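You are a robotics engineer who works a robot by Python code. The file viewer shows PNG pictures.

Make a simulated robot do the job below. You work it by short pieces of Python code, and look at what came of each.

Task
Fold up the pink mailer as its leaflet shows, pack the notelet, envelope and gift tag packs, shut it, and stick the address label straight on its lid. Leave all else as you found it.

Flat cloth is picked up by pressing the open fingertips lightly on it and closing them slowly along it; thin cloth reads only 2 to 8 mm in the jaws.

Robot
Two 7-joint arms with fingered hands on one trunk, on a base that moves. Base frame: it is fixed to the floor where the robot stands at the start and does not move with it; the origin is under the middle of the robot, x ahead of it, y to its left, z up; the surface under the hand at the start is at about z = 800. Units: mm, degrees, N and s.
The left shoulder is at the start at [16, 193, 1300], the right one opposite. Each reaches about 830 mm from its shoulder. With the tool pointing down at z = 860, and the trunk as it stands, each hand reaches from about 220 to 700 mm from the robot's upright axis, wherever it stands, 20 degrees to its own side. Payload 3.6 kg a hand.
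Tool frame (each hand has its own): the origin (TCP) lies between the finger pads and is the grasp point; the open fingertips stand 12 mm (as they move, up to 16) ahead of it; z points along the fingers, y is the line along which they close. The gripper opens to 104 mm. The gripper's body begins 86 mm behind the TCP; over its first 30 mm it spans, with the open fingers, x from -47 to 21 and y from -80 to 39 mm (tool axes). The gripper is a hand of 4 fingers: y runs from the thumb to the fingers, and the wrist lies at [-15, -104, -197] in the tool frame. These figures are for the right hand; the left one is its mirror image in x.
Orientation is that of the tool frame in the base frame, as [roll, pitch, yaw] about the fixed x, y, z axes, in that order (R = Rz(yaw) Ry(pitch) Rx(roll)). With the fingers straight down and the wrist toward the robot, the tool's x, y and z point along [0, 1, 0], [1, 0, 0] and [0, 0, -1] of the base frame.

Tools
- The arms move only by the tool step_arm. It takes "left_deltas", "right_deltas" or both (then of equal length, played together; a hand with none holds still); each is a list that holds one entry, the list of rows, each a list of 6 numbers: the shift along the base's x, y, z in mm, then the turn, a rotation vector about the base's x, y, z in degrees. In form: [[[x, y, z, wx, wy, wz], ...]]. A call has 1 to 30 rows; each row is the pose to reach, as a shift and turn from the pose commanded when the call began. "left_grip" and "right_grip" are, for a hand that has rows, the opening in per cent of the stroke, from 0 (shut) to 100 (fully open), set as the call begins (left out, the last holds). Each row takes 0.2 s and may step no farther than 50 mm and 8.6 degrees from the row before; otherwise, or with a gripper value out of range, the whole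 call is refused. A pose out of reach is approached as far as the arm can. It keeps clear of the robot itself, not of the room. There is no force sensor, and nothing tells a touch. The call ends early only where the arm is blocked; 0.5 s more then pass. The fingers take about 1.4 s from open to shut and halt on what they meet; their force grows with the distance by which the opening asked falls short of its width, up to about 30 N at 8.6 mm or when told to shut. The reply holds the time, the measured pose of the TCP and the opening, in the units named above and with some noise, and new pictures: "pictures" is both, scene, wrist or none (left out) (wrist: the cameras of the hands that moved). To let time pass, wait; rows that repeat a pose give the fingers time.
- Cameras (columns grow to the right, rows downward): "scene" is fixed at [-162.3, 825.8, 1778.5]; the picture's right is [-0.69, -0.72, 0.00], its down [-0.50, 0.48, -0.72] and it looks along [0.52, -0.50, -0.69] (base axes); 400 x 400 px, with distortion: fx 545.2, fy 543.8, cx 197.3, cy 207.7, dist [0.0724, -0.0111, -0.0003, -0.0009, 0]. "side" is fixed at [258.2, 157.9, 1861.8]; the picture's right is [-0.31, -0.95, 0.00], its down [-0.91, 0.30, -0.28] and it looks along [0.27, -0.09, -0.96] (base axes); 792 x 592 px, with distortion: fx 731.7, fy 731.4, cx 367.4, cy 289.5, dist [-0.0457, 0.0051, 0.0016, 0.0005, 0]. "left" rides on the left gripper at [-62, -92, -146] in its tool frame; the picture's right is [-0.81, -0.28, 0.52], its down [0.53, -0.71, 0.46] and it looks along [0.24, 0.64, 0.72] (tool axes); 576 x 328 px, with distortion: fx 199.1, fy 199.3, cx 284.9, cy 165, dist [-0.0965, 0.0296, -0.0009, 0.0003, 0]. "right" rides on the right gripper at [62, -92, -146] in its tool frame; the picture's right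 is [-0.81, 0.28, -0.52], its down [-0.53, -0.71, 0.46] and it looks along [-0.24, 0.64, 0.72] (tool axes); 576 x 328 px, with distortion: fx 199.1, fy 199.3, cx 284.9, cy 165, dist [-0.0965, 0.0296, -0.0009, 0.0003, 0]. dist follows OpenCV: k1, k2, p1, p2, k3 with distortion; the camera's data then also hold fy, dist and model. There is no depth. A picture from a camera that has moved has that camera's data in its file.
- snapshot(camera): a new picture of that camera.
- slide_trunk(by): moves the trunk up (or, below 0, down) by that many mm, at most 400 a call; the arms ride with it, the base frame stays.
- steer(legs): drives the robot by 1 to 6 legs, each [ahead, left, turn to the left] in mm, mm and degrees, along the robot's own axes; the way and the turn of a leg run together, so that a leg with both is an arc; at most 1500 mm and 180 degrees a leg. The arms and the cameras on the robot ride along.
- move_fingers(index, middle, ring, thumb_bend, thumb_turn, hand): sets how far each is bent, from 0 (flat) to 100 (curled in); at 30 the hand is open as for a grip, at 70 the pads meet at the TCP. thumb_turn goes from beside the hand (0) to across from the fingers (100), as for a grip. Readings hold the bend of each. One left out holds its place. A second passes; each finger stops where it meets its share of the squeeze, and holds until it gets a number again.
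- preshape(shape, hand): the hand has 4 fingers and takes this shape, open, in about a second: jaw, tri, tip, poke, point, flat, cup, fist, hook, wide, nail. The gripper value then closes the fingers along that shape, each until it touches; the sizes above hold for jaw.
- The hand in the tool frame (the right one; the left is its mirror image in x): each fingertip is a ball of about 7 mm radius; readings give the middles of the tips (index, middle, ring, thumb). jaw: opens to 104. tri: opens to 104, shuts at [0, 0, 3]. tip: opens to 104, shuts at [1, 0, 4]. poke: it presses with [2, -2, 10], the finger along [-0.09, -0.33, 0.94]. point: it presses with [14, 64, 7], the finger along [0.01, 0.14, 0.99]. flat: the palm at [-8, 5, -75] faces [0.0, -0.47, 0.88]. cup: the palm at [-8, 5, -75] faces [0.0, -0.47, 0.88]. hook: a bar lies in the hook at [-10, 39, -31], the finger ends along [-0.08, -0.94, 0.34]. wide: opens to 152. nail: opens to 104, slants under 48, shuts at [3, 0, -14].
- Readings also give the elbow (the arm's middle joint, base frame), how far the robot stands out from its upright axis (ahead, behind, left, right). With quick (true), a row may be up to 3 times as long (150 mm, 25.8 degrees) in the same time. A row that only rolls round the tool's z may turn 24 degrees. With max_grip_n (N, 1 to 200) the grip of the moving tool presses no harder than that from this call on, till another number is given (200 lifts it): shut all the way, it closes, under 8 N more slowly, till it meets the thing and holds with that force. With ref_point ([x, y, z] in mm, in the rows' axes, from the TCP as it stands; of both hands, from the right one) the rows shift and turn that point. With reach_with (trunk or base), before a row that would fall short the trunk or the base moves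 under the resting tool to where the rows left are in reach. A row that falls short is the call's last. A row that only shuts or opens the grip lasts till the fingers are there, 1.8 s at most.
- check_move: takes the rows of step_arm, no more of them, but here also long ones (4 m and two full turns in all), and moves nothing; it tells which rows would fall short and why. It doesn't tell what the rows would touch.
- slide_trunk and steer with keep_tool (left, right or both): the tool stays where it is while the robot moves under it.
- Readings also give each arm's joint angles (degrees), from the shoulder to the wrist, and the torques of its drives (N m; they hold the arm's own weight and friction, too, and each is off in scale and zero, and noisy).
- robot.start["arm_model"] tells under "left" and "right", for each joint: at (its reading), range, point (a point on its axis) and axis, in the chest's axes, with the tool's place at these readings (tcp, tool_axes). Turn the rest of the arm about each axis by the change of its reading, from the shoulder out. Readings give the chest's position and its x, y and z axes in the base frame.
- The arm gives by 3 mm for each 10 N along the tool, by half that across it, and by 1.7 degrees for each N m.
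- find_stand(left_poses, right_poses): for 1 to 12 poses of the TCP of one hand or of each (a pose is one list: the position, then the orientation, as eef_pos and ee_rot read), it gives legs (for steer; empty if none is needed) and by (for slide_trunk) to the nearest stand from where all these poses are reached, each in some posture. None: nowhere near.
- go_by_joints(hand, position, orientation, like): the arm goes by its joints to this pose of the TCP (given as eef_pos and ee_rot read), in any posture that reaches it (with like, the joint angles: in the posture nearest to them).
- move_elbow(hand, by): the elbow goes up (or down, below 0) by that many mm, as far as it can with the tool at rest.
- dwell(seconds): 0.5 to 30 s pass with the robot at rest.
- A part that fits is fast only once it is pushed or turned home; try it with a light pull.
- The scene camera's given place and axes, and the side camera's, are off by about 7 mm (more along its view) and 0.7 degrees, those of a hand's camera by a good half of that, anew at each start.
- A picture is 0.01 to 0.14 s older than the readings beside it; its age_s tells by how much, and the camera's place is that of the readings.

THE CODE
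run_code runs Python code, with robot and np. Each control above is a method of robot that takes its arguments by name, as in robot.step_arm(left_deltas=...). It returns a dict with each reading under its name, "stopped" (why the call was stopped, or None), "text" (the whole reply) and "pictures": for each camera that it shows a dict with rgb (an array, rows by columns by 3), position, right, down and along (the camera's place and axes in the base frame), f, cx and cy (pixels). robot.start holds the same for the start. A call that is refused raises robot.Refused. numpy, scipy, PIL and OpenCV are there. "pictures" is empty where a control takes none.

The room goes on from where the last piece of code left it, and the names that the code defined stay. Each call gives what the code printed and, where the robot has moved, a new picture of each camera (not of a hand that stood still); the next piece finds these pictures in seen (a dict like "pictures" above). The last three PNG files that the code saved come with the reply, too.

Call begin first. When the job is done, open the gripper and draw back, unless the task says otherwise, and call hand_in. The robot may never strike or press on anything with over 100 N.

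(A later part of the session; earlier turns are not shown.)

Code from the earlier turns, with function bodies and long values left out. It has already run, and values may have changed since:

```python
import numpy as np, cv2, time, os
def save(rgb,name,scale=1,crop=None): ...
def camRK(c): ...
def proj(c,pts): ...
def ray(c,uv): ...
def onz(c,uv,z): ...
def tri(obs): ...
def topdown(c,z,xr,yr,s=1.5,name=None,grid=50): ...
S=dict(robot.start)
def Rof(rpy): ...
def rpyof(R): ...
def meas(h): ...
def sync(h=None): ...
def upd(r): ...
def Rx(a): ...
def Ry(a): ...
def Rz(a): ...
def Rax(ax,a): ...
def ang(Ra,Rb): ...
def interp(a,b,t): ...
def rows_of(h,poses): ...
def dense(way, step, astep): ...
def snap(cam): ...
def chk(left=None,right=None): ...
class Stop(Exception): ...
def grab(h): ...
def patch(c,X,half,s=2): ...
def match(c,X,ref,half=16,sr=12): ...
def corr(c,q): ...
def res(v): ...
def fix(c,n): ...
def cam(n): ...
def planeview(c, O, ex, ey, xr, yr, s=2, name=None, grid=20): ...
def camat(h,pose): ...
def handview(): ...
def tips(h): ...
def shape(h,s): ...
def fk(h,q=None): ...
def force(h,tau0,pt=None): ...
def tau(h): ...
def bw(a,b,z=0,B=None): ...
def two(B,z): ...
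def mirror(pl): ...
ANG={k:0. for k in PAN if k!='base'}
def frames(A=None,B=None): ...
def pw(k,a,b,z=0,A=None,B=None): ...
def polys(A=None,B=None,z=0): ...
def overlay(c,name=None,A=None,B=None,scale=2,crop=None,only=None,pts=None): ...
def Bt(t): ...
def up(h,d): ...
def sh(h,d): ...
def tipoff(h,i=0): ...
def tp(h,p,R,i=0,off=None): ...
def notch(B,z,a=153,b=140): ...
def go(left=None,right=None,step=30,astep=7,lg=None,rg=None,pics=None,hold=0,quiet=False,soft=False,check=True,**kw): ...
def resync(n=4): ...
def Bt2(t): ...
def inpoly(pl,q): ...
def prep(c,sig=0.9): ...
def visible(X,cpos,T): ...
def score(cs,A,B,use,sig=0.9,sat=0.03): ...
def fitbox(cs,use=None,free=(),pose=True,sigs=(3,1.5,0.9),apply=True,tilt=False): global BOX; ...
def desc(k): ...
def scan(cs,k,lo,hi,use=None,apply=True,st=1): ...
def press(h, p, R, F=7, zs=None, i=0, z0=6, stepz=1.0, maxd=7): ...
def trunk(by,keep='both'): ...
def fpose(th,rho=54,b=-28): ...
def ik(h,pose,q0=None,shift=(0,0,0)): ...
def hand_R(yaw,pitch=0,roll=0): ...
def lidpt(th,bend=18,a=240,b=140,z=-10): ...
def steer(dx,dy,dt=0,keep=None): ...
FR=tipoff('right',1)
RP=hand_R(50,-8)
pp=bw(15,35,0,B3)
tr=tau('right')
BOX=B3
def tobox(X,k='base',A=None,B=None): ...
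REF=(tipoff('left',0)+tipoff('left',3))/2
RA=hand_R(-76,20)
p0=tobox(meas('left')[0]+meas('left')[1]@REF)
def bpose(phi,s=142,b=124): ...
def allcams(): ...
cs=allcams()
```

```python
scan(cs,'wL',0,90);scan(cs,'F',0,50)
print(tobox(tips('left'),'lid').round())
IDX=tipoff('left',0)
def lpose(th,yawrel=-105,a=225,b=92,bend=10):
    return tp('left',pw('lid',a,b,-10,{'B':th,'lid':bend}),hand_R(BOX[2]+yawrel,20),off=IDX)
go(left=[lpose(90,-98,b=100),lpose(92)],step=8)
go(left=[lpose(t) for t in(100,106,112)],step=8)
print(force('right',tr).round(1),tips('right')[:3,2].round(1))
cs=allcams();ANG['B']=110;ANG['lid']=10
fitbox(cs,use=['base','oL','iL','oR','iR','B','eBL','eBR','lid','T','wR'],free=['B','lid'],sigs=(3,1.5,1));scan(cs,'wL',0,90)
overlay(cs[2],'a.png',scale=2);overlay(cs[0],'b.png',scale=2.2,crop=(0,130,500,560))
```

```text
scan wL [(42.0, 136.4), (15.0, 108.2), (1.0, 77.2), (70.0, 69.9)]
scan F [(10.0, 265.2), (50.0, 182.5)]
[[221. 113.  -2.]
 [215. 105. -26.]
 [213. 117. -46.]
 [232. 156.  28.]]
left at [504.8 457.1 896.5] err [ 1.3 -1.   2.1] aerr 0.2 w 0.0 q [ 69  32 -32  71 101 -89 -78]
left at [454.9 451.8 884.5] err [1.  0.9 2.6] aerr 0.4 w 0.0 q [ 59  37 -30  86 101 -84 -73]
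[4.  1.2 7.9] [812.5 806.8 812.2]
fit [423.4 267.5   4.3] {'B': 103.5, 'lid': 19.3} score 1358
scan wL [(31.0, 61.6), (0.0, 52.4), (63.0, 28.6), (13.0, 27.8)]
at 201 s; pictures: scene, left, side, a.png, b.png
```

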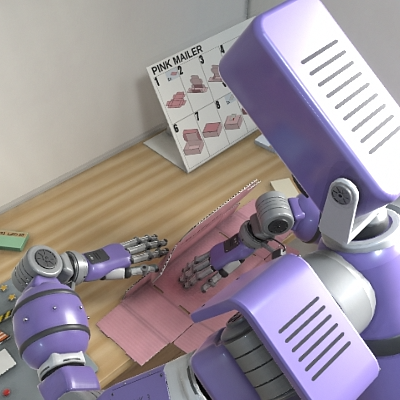

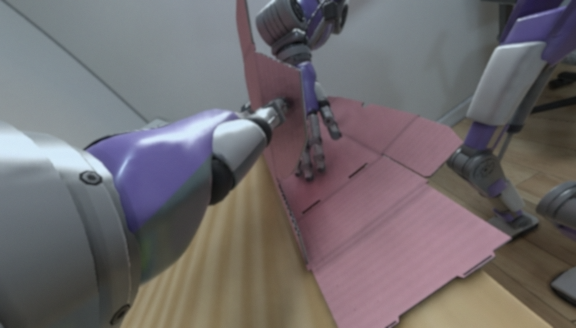

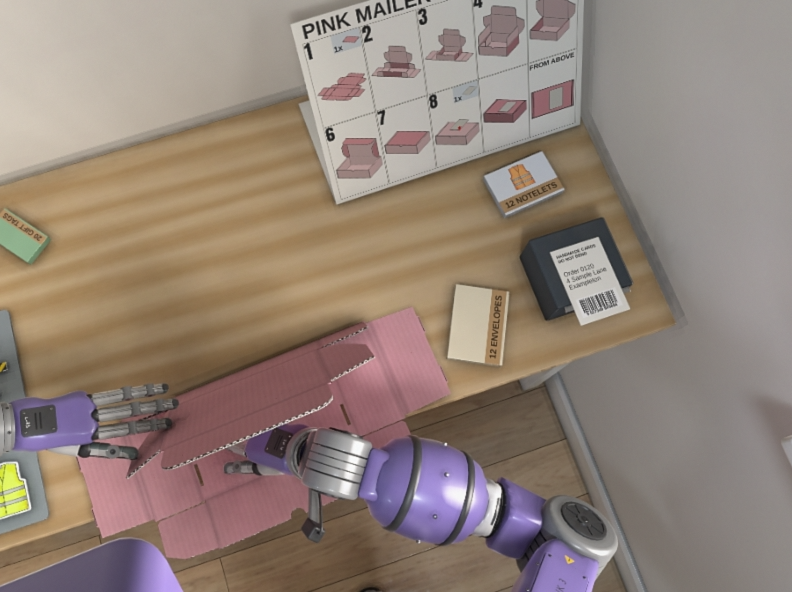

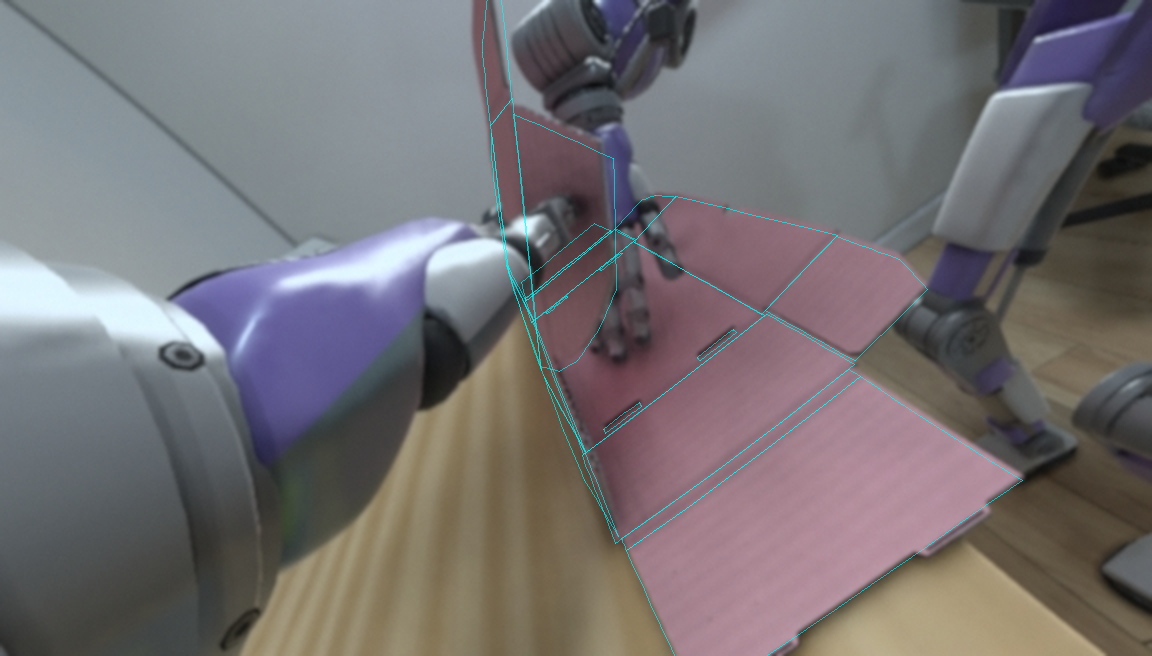

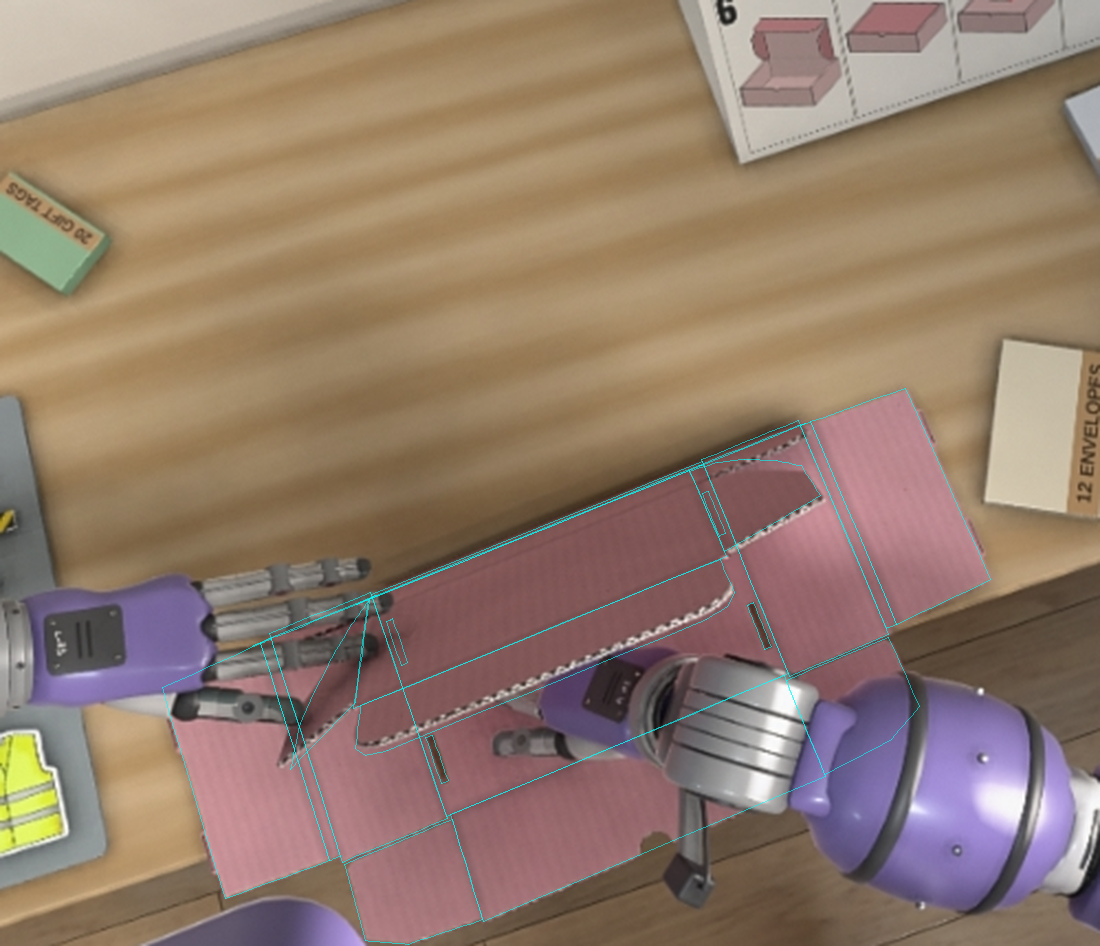

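```python
scan(cs[:1],'B',90,130,use=['eBR']);scan(cs[2:3],'B',90,130,use=['eBL'],apply=False);scan(cs[3:],'B',90,130,use=['eBL','B'],apply=False);scan(cs[1:2],'B',90,130,use=['eBL','B','eBR'],apply=False)
scan(cs[:2],'lid',-10,40,use=['lid','T','wR'])
overlay(cs[3],'a.png',scale=2);overlay(cs[0],'b.png',scale=4,crop=(100,290,420,520))
```

```text
scan B [(103.0, 39.0), (114.0, 17.8), (90.0, 12.5), (127.0, 10.3)]
scan B [(108.0, 39.9), (115.0, 37.2), (130.0, 18.3)]
scan B [(107.0, 35.0), (113.0, 29.3), (130.0, 21.8), (121.0, 18.6)]
scan B [(126.0, 99.2), (101.0, 98.9), (117.0, 55.5)]
scan lid [(0.0, 322.4), (19.0, 300.4), (29.0, 236.0), (40.0, 124.3)]
at 201 s; pictures: a.png, b.png
```

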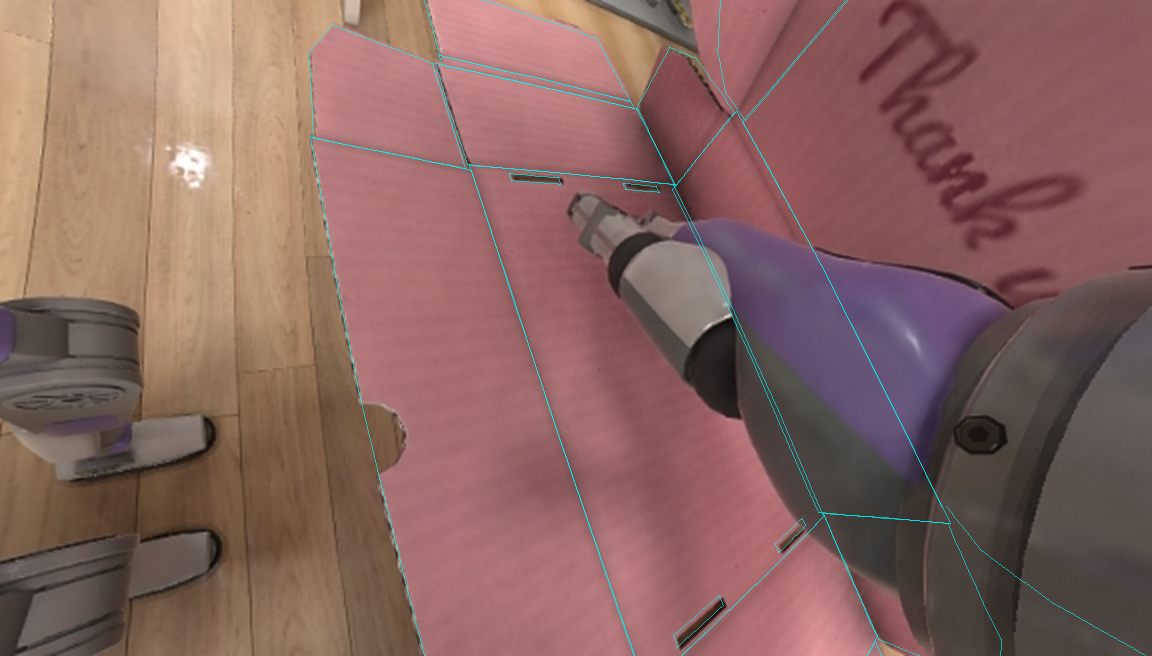

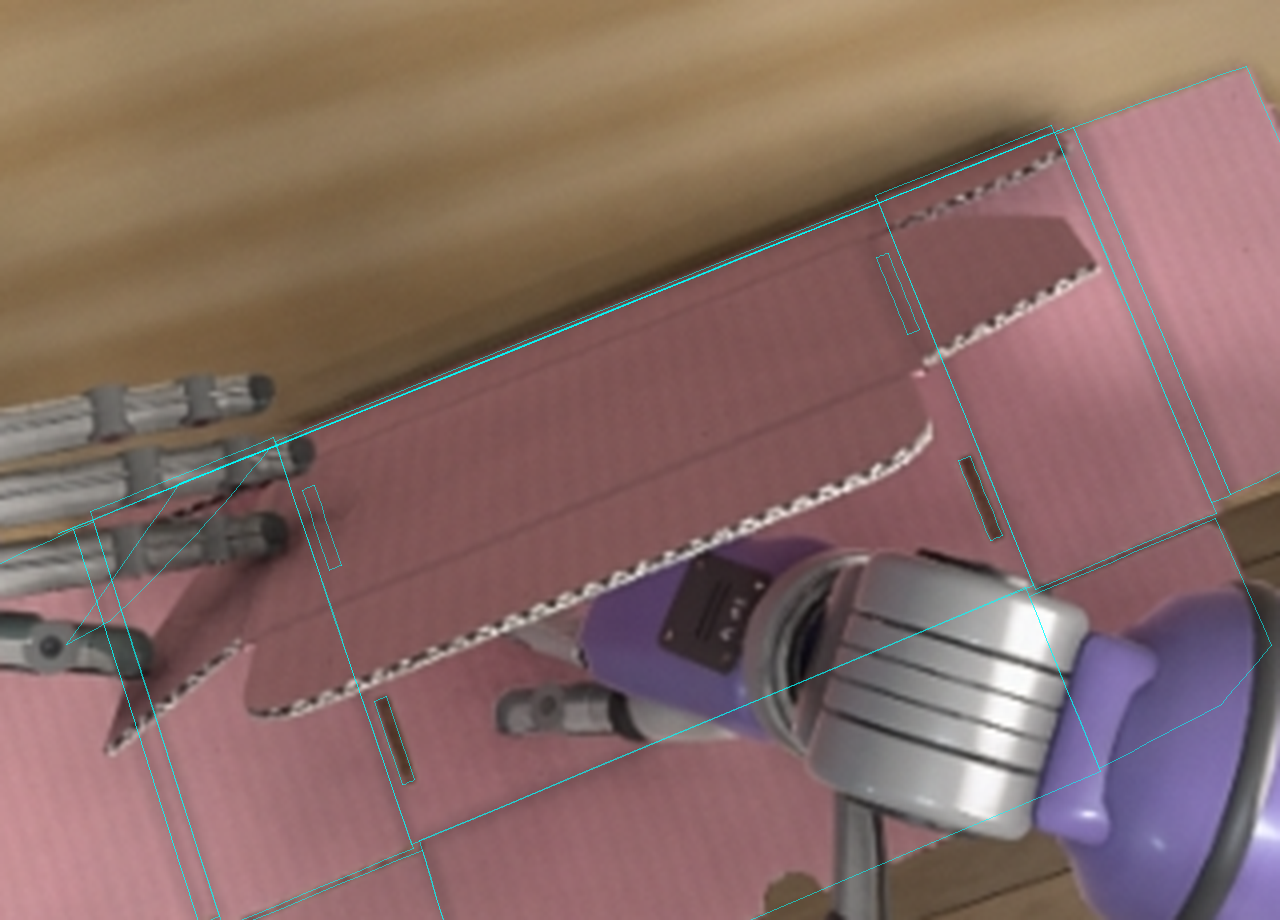

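```python
ANG.update(B=114,lid=4)
go(left=[lpose(t,b=100,bend=4) for t in(105,95,85,72)],step=10)
robot.dwell(seconds=1)
cs=allcams();ANG.update(B=85,lid=0)
fitbox(cs,use=['base','oL','iL','oR','iR'],sigs=(1.5,1));scan(cs,'B',60,120,use=['B','eBL','eBR','lid','T','wR']);scan(cs,'lid',-10,20,use=['lid','T','wR']);scan(cs,'wL',0,90)
overlay(cs[2],'a.png',scale=2);overlay(cs[0],'b.png',scale=2.2,crop=(0,130,500,560))
```

```text
left at [569.9 456.4 888.5] err [0.3 1.  2.1] aerr 0.3 w 96.2 q [  89   17  -36   26   96  -97 -101]
fit [424.9 268.3   4.2] {} score 723
scan B [(74.0, 841.4), (103.0, 437.2), (60.0, 363.7), (119.0, 345.7)]
scan lid [(0.0, 497.7), (20.0, 82.7)]
scan wL [(26.0, 149.5), (0.0, 92.6), (61.0, 86.5), (11.0, 73.9)]
at 205 s; pictures: scene, left, side, a.png, b.png
```

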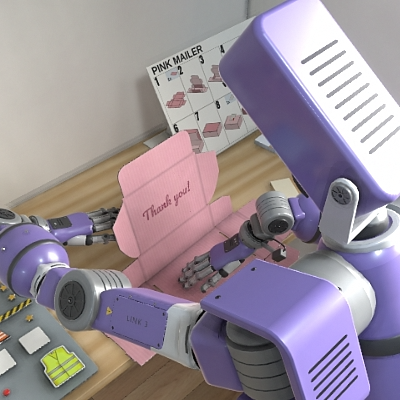

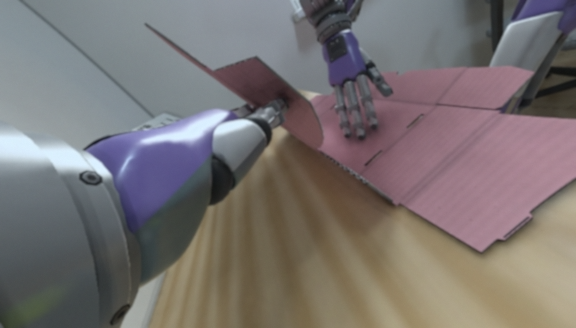

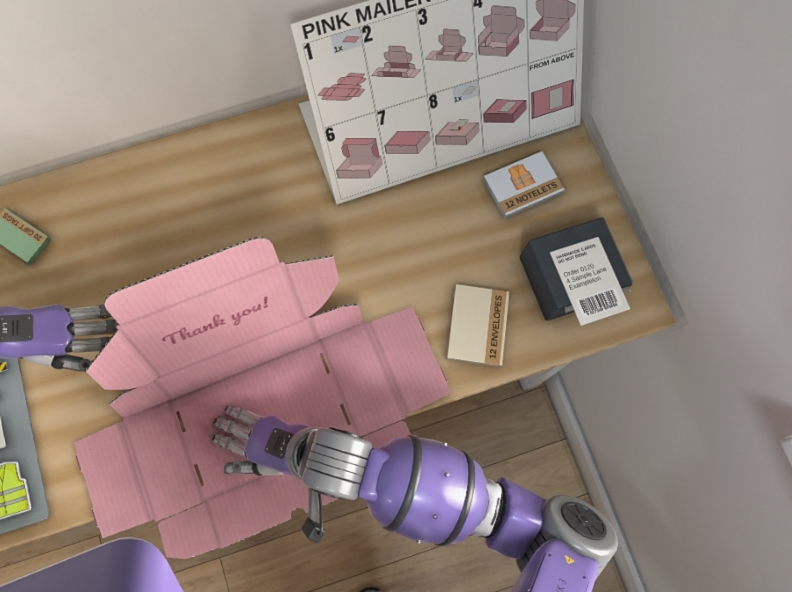

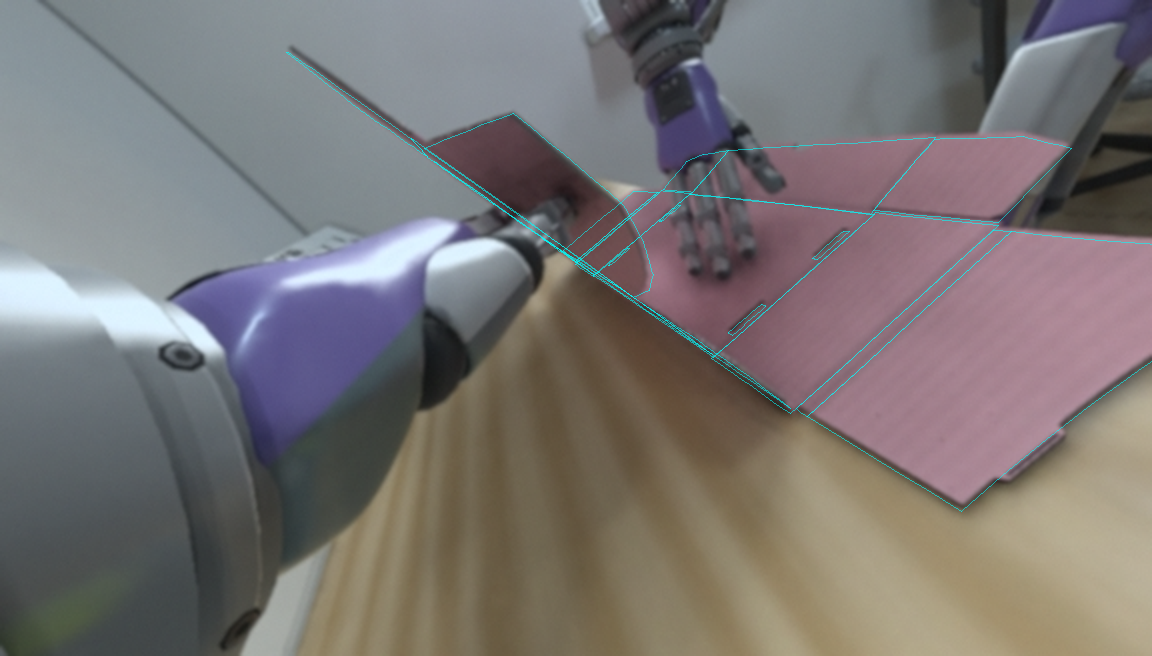

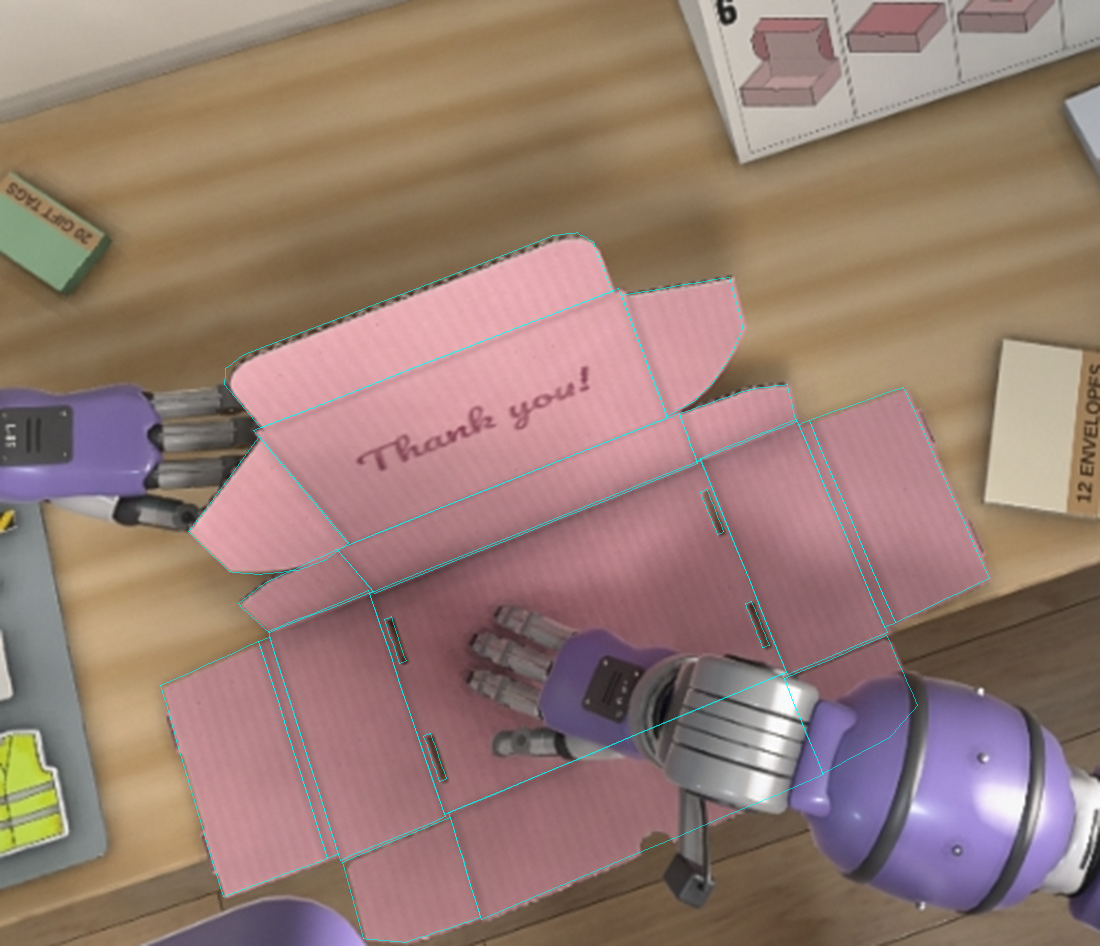

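```python
go(left=sh('left',[-15,85,-8]),step=10)
for w in(0.5,5):
    robot.dwell(seconds=w);cs=allcams()
    scan(cs[:3],'B',30,100,use=['B','eBL','eBR','lid','T','wR']);scan(cs[:3],'wL',0,60)
fitbox(cs[:3],use=['B','eBL','eBR','lid','T','wR','wL'],free=['B','lid','T','wL'],pose=False,sigs=(1,))
overlay(cs[2],'a.png',scale=2)
```

```text
left at [552.4 538.6 880.2] err [-2.2 -1.8  1.8] aerr 0.2 w 96.2 q [  94   20  -36   11   93 -104 -114]
scan B [(72.0, 613.4), (56.0, 406.1), (37.0, 175.4), (30.0, 151.2)]
scan wL [(25.0, 132.9), (4.0, 94.4), (60.0, 60.6)]
scan B [(72.0, 605.0), (56.0, 401.0), (38.0, 177.8), (95.0, 160.5)]
scan wL [(25.0, 132.8), (4.0, 94.9), (60.0, 60.4)]
fit [424.9 268.3   4.2] {'B': 70.5, 'lid': 1.6, 'T': 2.5, 'wL': 26.8} score 768
at 213 s; pictures: scene, left, side, a.png
```

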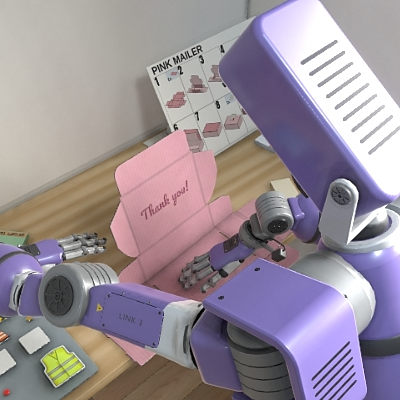

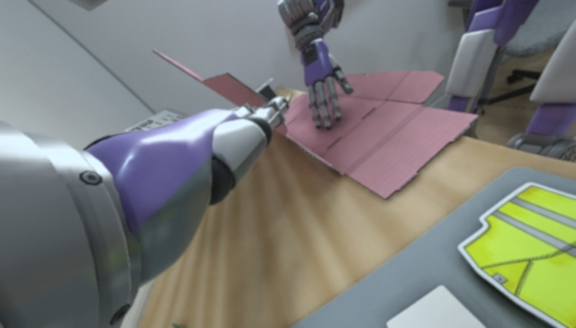

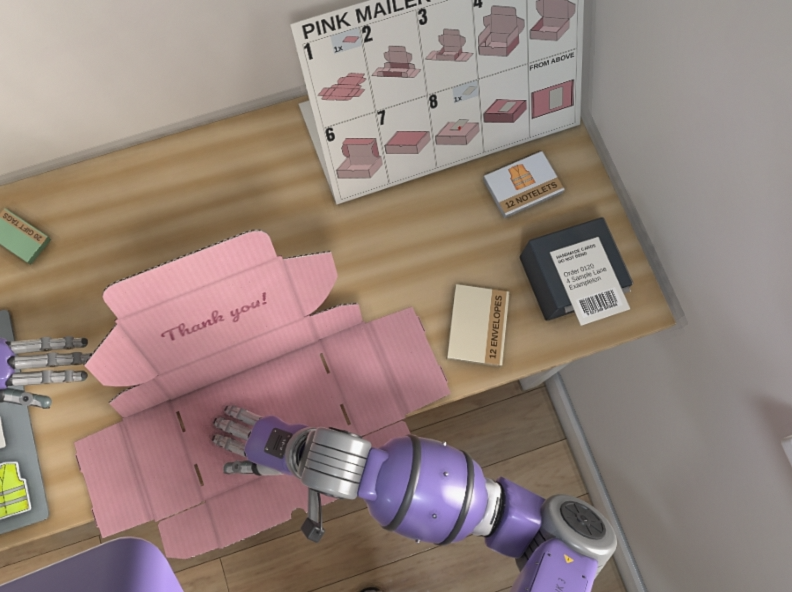

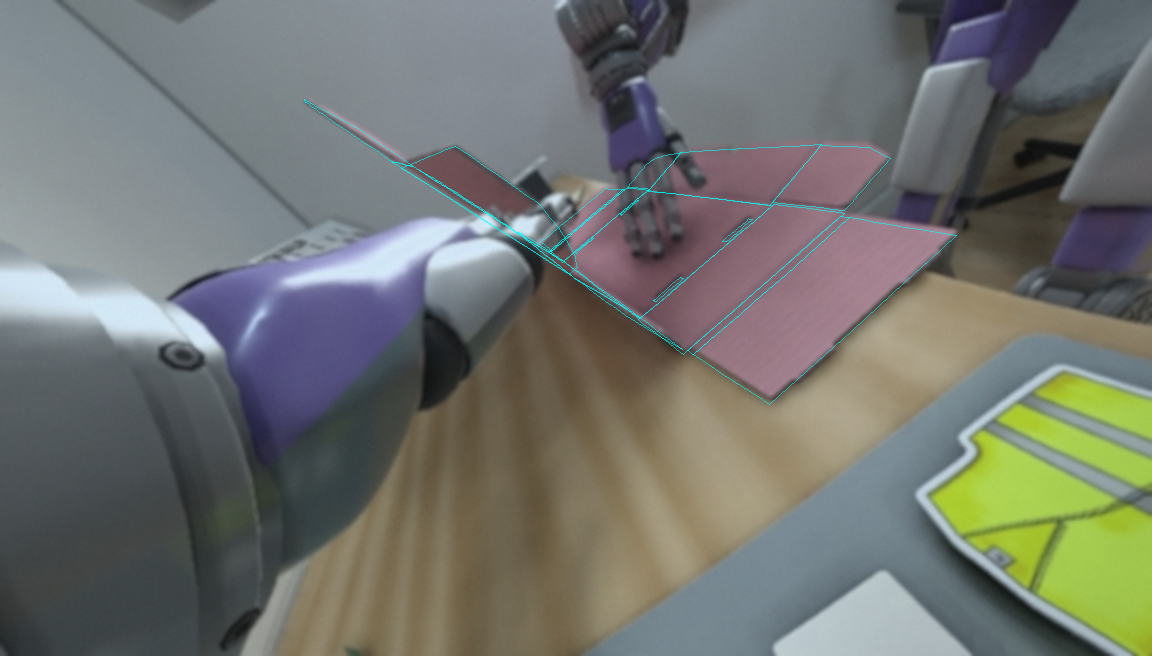

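```python
go(right=up('right',40),step=10)
go(left=sh('left',[-60,0,0]))
steer(-35,0)
fitbox([cam('side'),cam('scene'),cam('right')],use=['base','oL','iL','oR','iR','B','lid','T','wR'],free=['B'],sigs=(2,1))
RP=hand_R(22,2);pp=bw(-22,55)
go(right=tp('right',pp+[0,0,45],RP,off=FR));go(right=tp('right',pp+[0,0,20],RP,off=FR),hold=1);tr=tau('right')
for z in(8,2,-3,-6):
    go(right=tp('right',pp+[0,0,z],RP,off=FR),step=4,quiet=True,hold=1);print(z,force('right',tr).round(1),tips('right')[:3,2].round(1))
IDX=tipoff('left',0)
def lpose(th,a=200,b=92,bend=3,gap=0):
    roll=np.interp(th,[85,135],[0,40]);yr=np.interp(th,[70,90,120,140],[-92,-102,-98,-90])
    R=Rz(BOX[2])@Ry(roll)@hand_R(yr,18)
    return tp('left',pw('lid',a,b,-10-gap,{'B':th,'lid':bend}),R,off=IDX)
q=None
for th in(70,80,90,105,120,138):
    q,e,el=ik('left',lpose(th),q);p,R=lpose(th);print(th,q.round(),round(e),tobox(p+np.array(S['left_fingertips'])@R.T,'lid',{'B':th,'lid':3}).round().tolist())
```

```text
right at [355.9 253.3 835.8] err [-2.3  1.   0.7] aerr 0.1 w 0.0 q [ 45  38 -42 129  40 -82   9]
left at [496.8 539.  879.6] err [ 2.2 -1.4  1.2] aerr 0.4 w 96.2 q [ 72  37 -33  59 105 -98 -92]
base [-48.7, 325.0, 0.3] None
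fit [424.7 268.    4.3] {'B': 71.0} score 1090
right at [294.4 291.4 823.9] err [-2.3 -1.3 -0.6] aerr 0.4 w 0.0 q [ 29  28 -47 137   1 -85  35]
right at [295.7 290.2 797.9] err [-1.  -2.5 -1.6] aerr 0.2 w 0.0 q [ 28  29 -47 133  -1 -79  35]
8 [ 0.5 -0.1 -0.9] [813.9 809.  813.6]
2 [ 0.7 -0.3  2.6] [810.7 808.  810.4]
-3 [2.5 0.3 5. ] [809.3 808.1 810.2]
-6 [ 5.2  0.5 10.2] [809.4 806.5 809.1]
70 [ 81.  22. -36.  43.  96. -83. -87.] 0 [[200.0, 92.0, -10.0], [205.0, 79.0, -31.0], [213.0, 88.0, -51.0], [201.0, 136.0, 20.0]]
80 [ 81.  22. -37.  44.  97. -87. -88.] 1 [[200.0, 92.0, -10.0], [201.0, 77.0, -31.0], [206.0, 84.0, -52.0], [207.0, 139.0, 15.0]]
90 [ 83.  20. -38.  40.  98. -93. -90.] 0 [[200.0, 92.0, -10.0], [196.0, 76.0, -29.0], [196.0, 81.0, -52.0], [212.0, 141.0, 9.0]]
105 [ 77.  24. -38.  49. 101. -95. -76.] 0 [[200.0, 92.0, -10.0], [188.0, 76.0, -25.0], [177.0, 82.0, -45.0], [220.0, 140.0, 3.0]]
120 [ 71.  26. -37.  55. 105. -97. -65.] 0 [[200.0, 92.0, -10.0], [181.0, 77.0, -18.0], [163.0, 83.0, -31.0], [225.0, 139.0, -7.0]]
138 [ 61.  31. -36.  67. 107. -93. -50.] 0 [[200.0, 92.0, -10.0], [178.0, 80.0, -8.0], [157.0, 89.0, -10.0], [229.0, 136.0, -20.0]]
at 223 s; pictures: scene, right, left, side
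```

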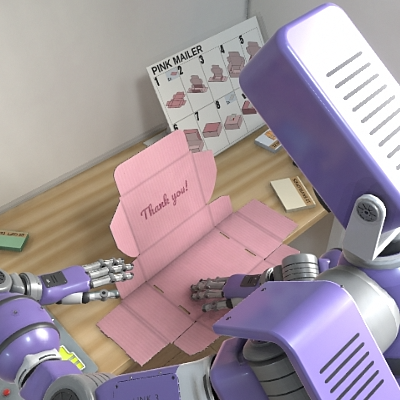

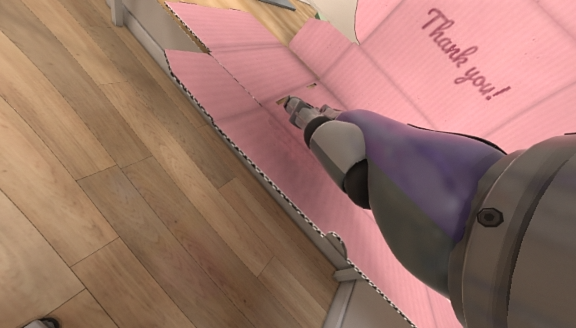

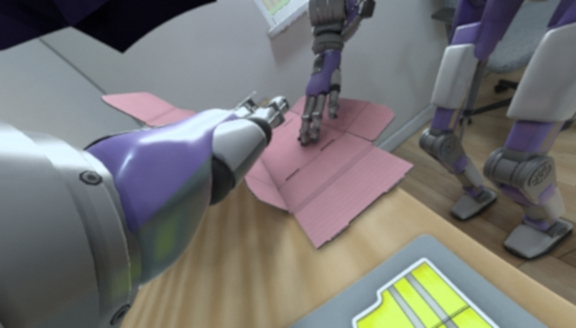

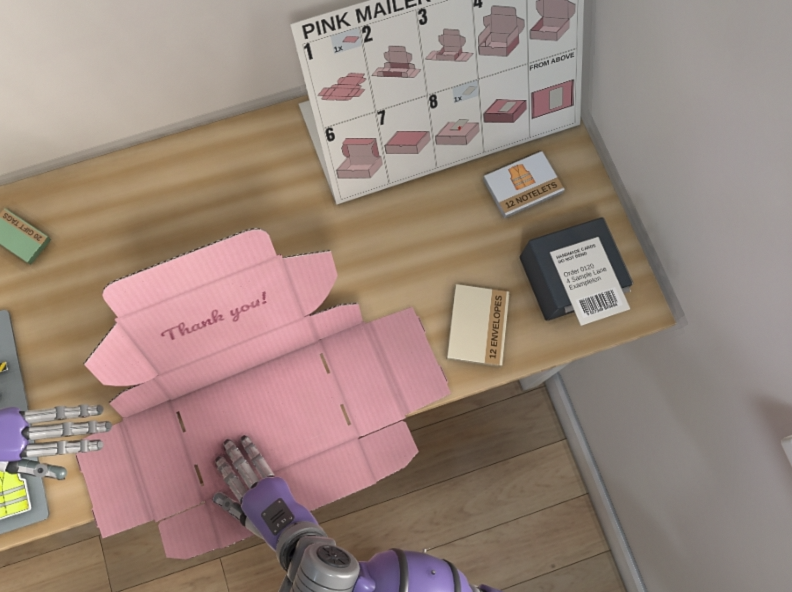

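```python
go(left=[lpose(85,b=200),lpose(71,b=195,gap=22),lpose(71,b=92,gap=22)],step=20)
go(left=[lpose(t) for t in(72,80,90,100,110,120,128,135)],step=9)
print(force('right',tr).round(1),tips('right')[:3,2].round(1))
cs=allcams();ANG.update(B=132,lid=4,T=0)
fitbox(cs,use=['base','oL','iL','oR','iR'],sigs=(3,1.5,1))
fitbox(cs[:3],use=['B','eBL','eBR','lid','T','wR'],free=['B','lid'],pose=False,sigs=(3,1.5,1))
overlay(cs[2],'a.png',scale=2);overlay(cs[0],'b.png',scale=3,crop=(50,280,470,592))
```

```text
Traceback (most recent call last):
  File "code43", line 2, in <module>
    go(left=[lpose(85,b=200),lpose(71,b=195,gap=22),lpose(71,b=92,gap=22)],step=20)
    ~~^^^^^^^^^^^^^^^^^^^^^^^^^^^^^^^^^^^^^^^^^^^^^^^^^^^^^^^^^^^^^^^^^^^^^^^^^^^^^
  File "code18", line 18, in go
    if 'every row is in reach' not in t: raise Stop(t.split('fingertips at')[0])
                                         ^^^^^^^^^^^^^^^^^^^^^^^^^^^^^^^^^^^^^^^
Stop: left hand would fall short: row 6, 7, 8, 9, 10, 11 (row 6: the arm is stretched; short by 14.0 mm and 2.0 degrees; another posture of the arm reaches the last pose; with reach_with the robot looks for a place from which the rows are in reach)
left
at 223 s; pictures: scene, side
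```

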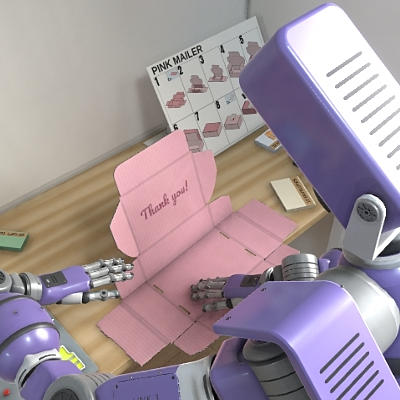

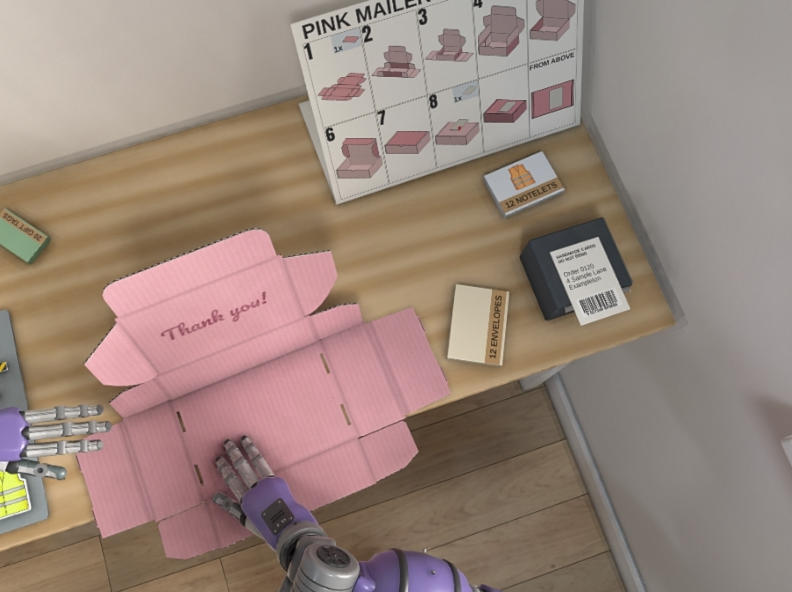

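```python
go(right=up('right',25),step=10)
steer(30,0,keep='both')
go(left=[lpose(85,b=200),lpose(71,b=195,gap=20),lpose(71,b=92,gap=20)],step=20)
go(right=tp('right',pp+[0,0,20],RP,off=FR),hold=1);tr=tau('right')
go(right=tp('right',pp+[0,0,-6],RP,off=FR),step=4,hold=1);print(force('right',tr).round(1))
go(left=[lpose(t) for t in(72,80,90,100,110,120,128,135)],step=9)
print(force('right',tr).round(1),tips('right')[:3,2].round(1))
cs=allcams();ANG.update(B=132,lid=4,T=0)
fitbox(cs,use=['base','oL','iL','oR','iR'],sigs=(3,1.5,1))
fitbox(cs[:3],use=['B','eBL','eBR','lid','T','wR'],free=['B','lid'],pose=False,sigs=(3,1.5,1))
overlay(cs[2],'a.png',scale=2);overlay(cs[0],'b.png',scale=3,crop=(50,280,470,592))
```

```text
right at [294.3 291.2 796.8] err [-2.4 -1.5 -1.7] aerr 0.3 w 0.0 q [ 28  29 -48 133  -1 -79  36]
base [-15.2, 325.5, 0.5] None
left at [567.8 453.4 857.5] err [ 0.2  0.2 -1.1] aerr 0.3 w 96.2 q [ 77  23 -34  48  94 -84 -85]
right at [298.  292.3 799.1] err [ 1.3 -0.4 -0.4] aerr 0.3 w 0.0 q [ 24  30 -50 137  -5 -80  37]
right at [298.3 292.9 777.2] err [1.6 0.2 3.7] aerr 1.8 w 0.0 q [ 21  31 -50 134  -9 -73  38]
[-0.1 -0.3  9.4]
left at [383.3 437.8 844.5] err [ 1.9 -1.5  0.4] aerr 0.3 w 96.2 q [ 58  34 -36  75 110 -91 -48]
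[ 5.7  1.9 11.5] [812.8 809.1 811.7]
fit [421.2 266.8   4.8] {} score 623
fit [421.2 266.8   4.8] {'B': 122.4, 'lid': 16.9} score 527
at 239 s; pictures: scene, left, side, a.png, b.png
```

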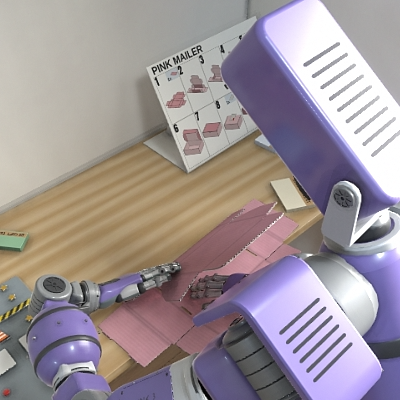

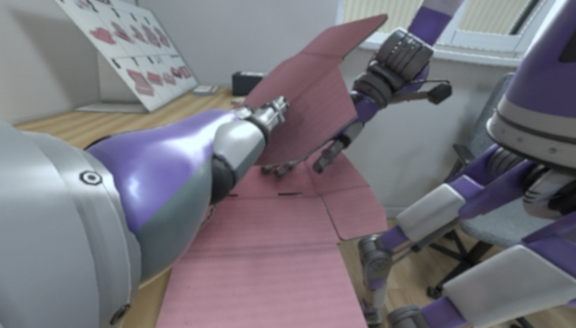

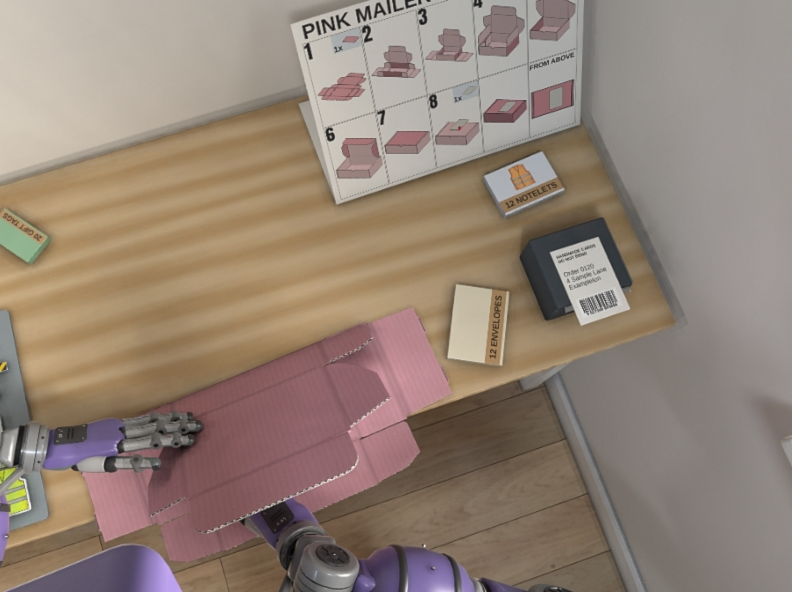

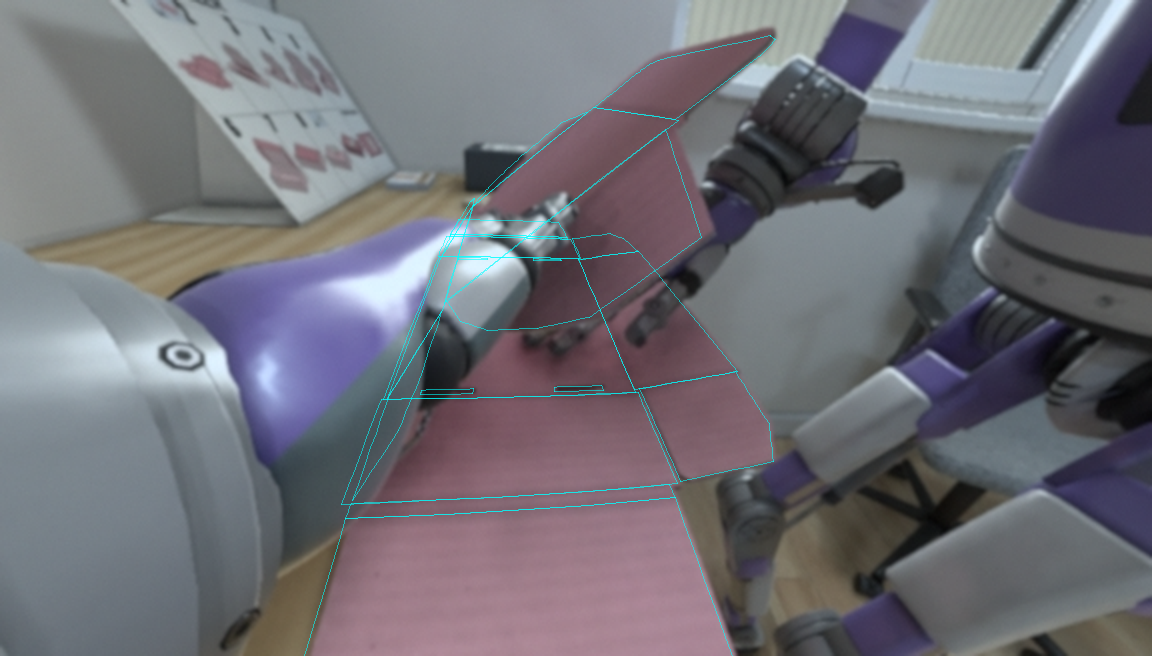

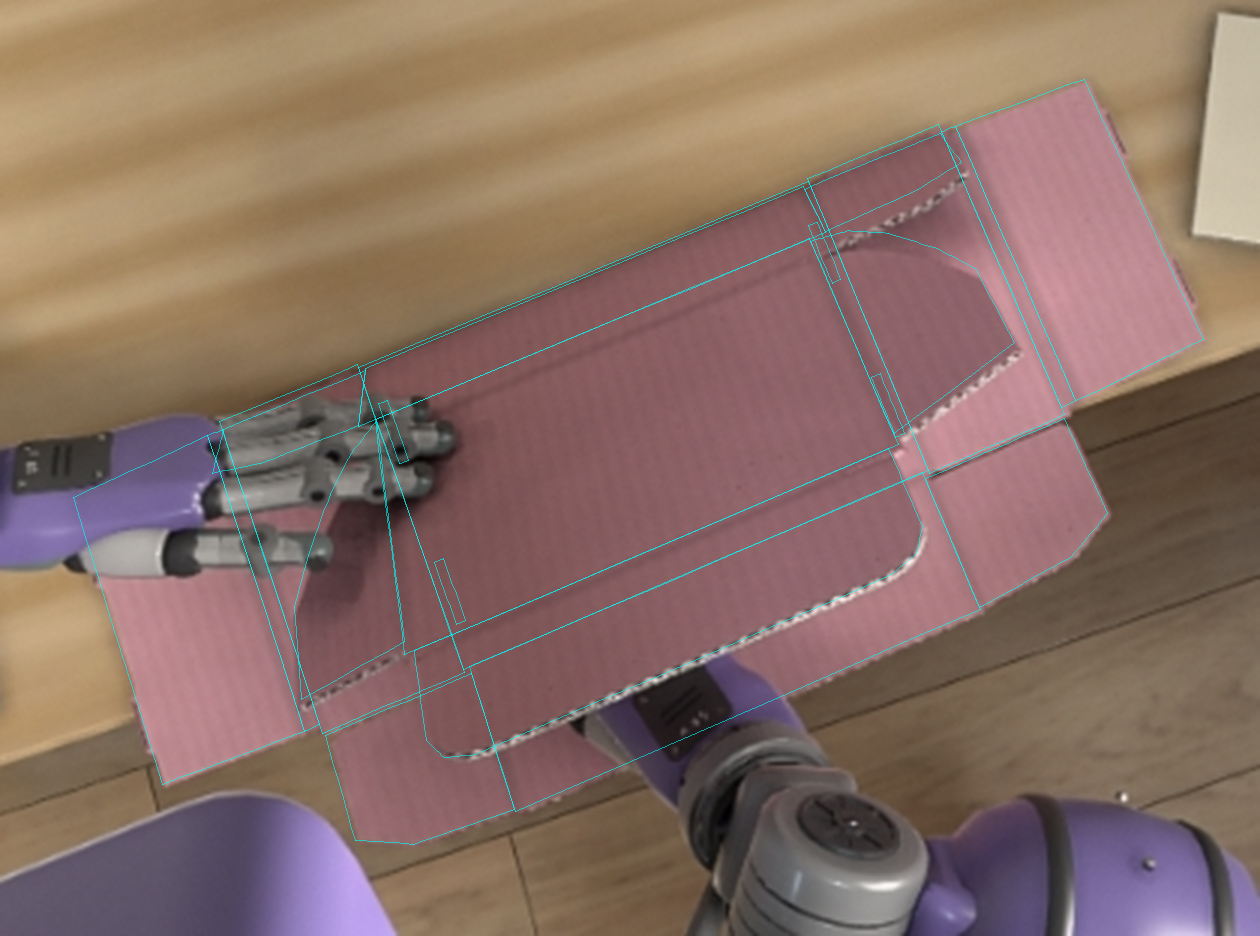

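```python
go(left=lpose(140),step=5)
robot.dwell(seconds=5);cs=allcams();ANG.update(B=136,lid=5);scan(cs[:1],'B',120,150,use=['eBR']);save(cs[2]['rgb'],'c.png',2)
go(left=[lpose(t) for t in(130,120,110,100,90)]+[lpose(84,gap=18),lpose(84,b=200,gap=18)],step=12)
robot.dwell(seconds=1);cs=allcams();ANG.update(B=88,lid=0,T=1)
fitbox(cs,use=['base','oL','iL','oR','iR'],sigs=(1.5,1));scan(cs[:3],'B',60,120,use=['B','eBL','eBR','lid','T','wR']);scan(cs,'wL',0,60)
overlay(cs[2],'a.png',scale=2)
```

```text
left at [368.4 437.5 839.7] err [1.8 0.2 1.4] aerr 0.4 w 96.2 q [ 54  37 -36  81 109 -87 -45]
scan B [(139.0, 19.6), (132.0, 15.8)]
left at [535.7 555.  870.8] err [ 1.1 -2.   0.3] aerr 0.4 w 0.0 q [ 79  32 -34  44 100 -96 -96]
fit [420.5 266.8   5. ] {} score 758
scan B [(113.0, 636.9), (104.0, 578.5), (86.0, 296.2), (62.0, 245.5)]
scan wL [(23.0, 135.2), (58.0, 75.1)]
at 253 s; pictures: scene, left, side, c.png, a.png
```

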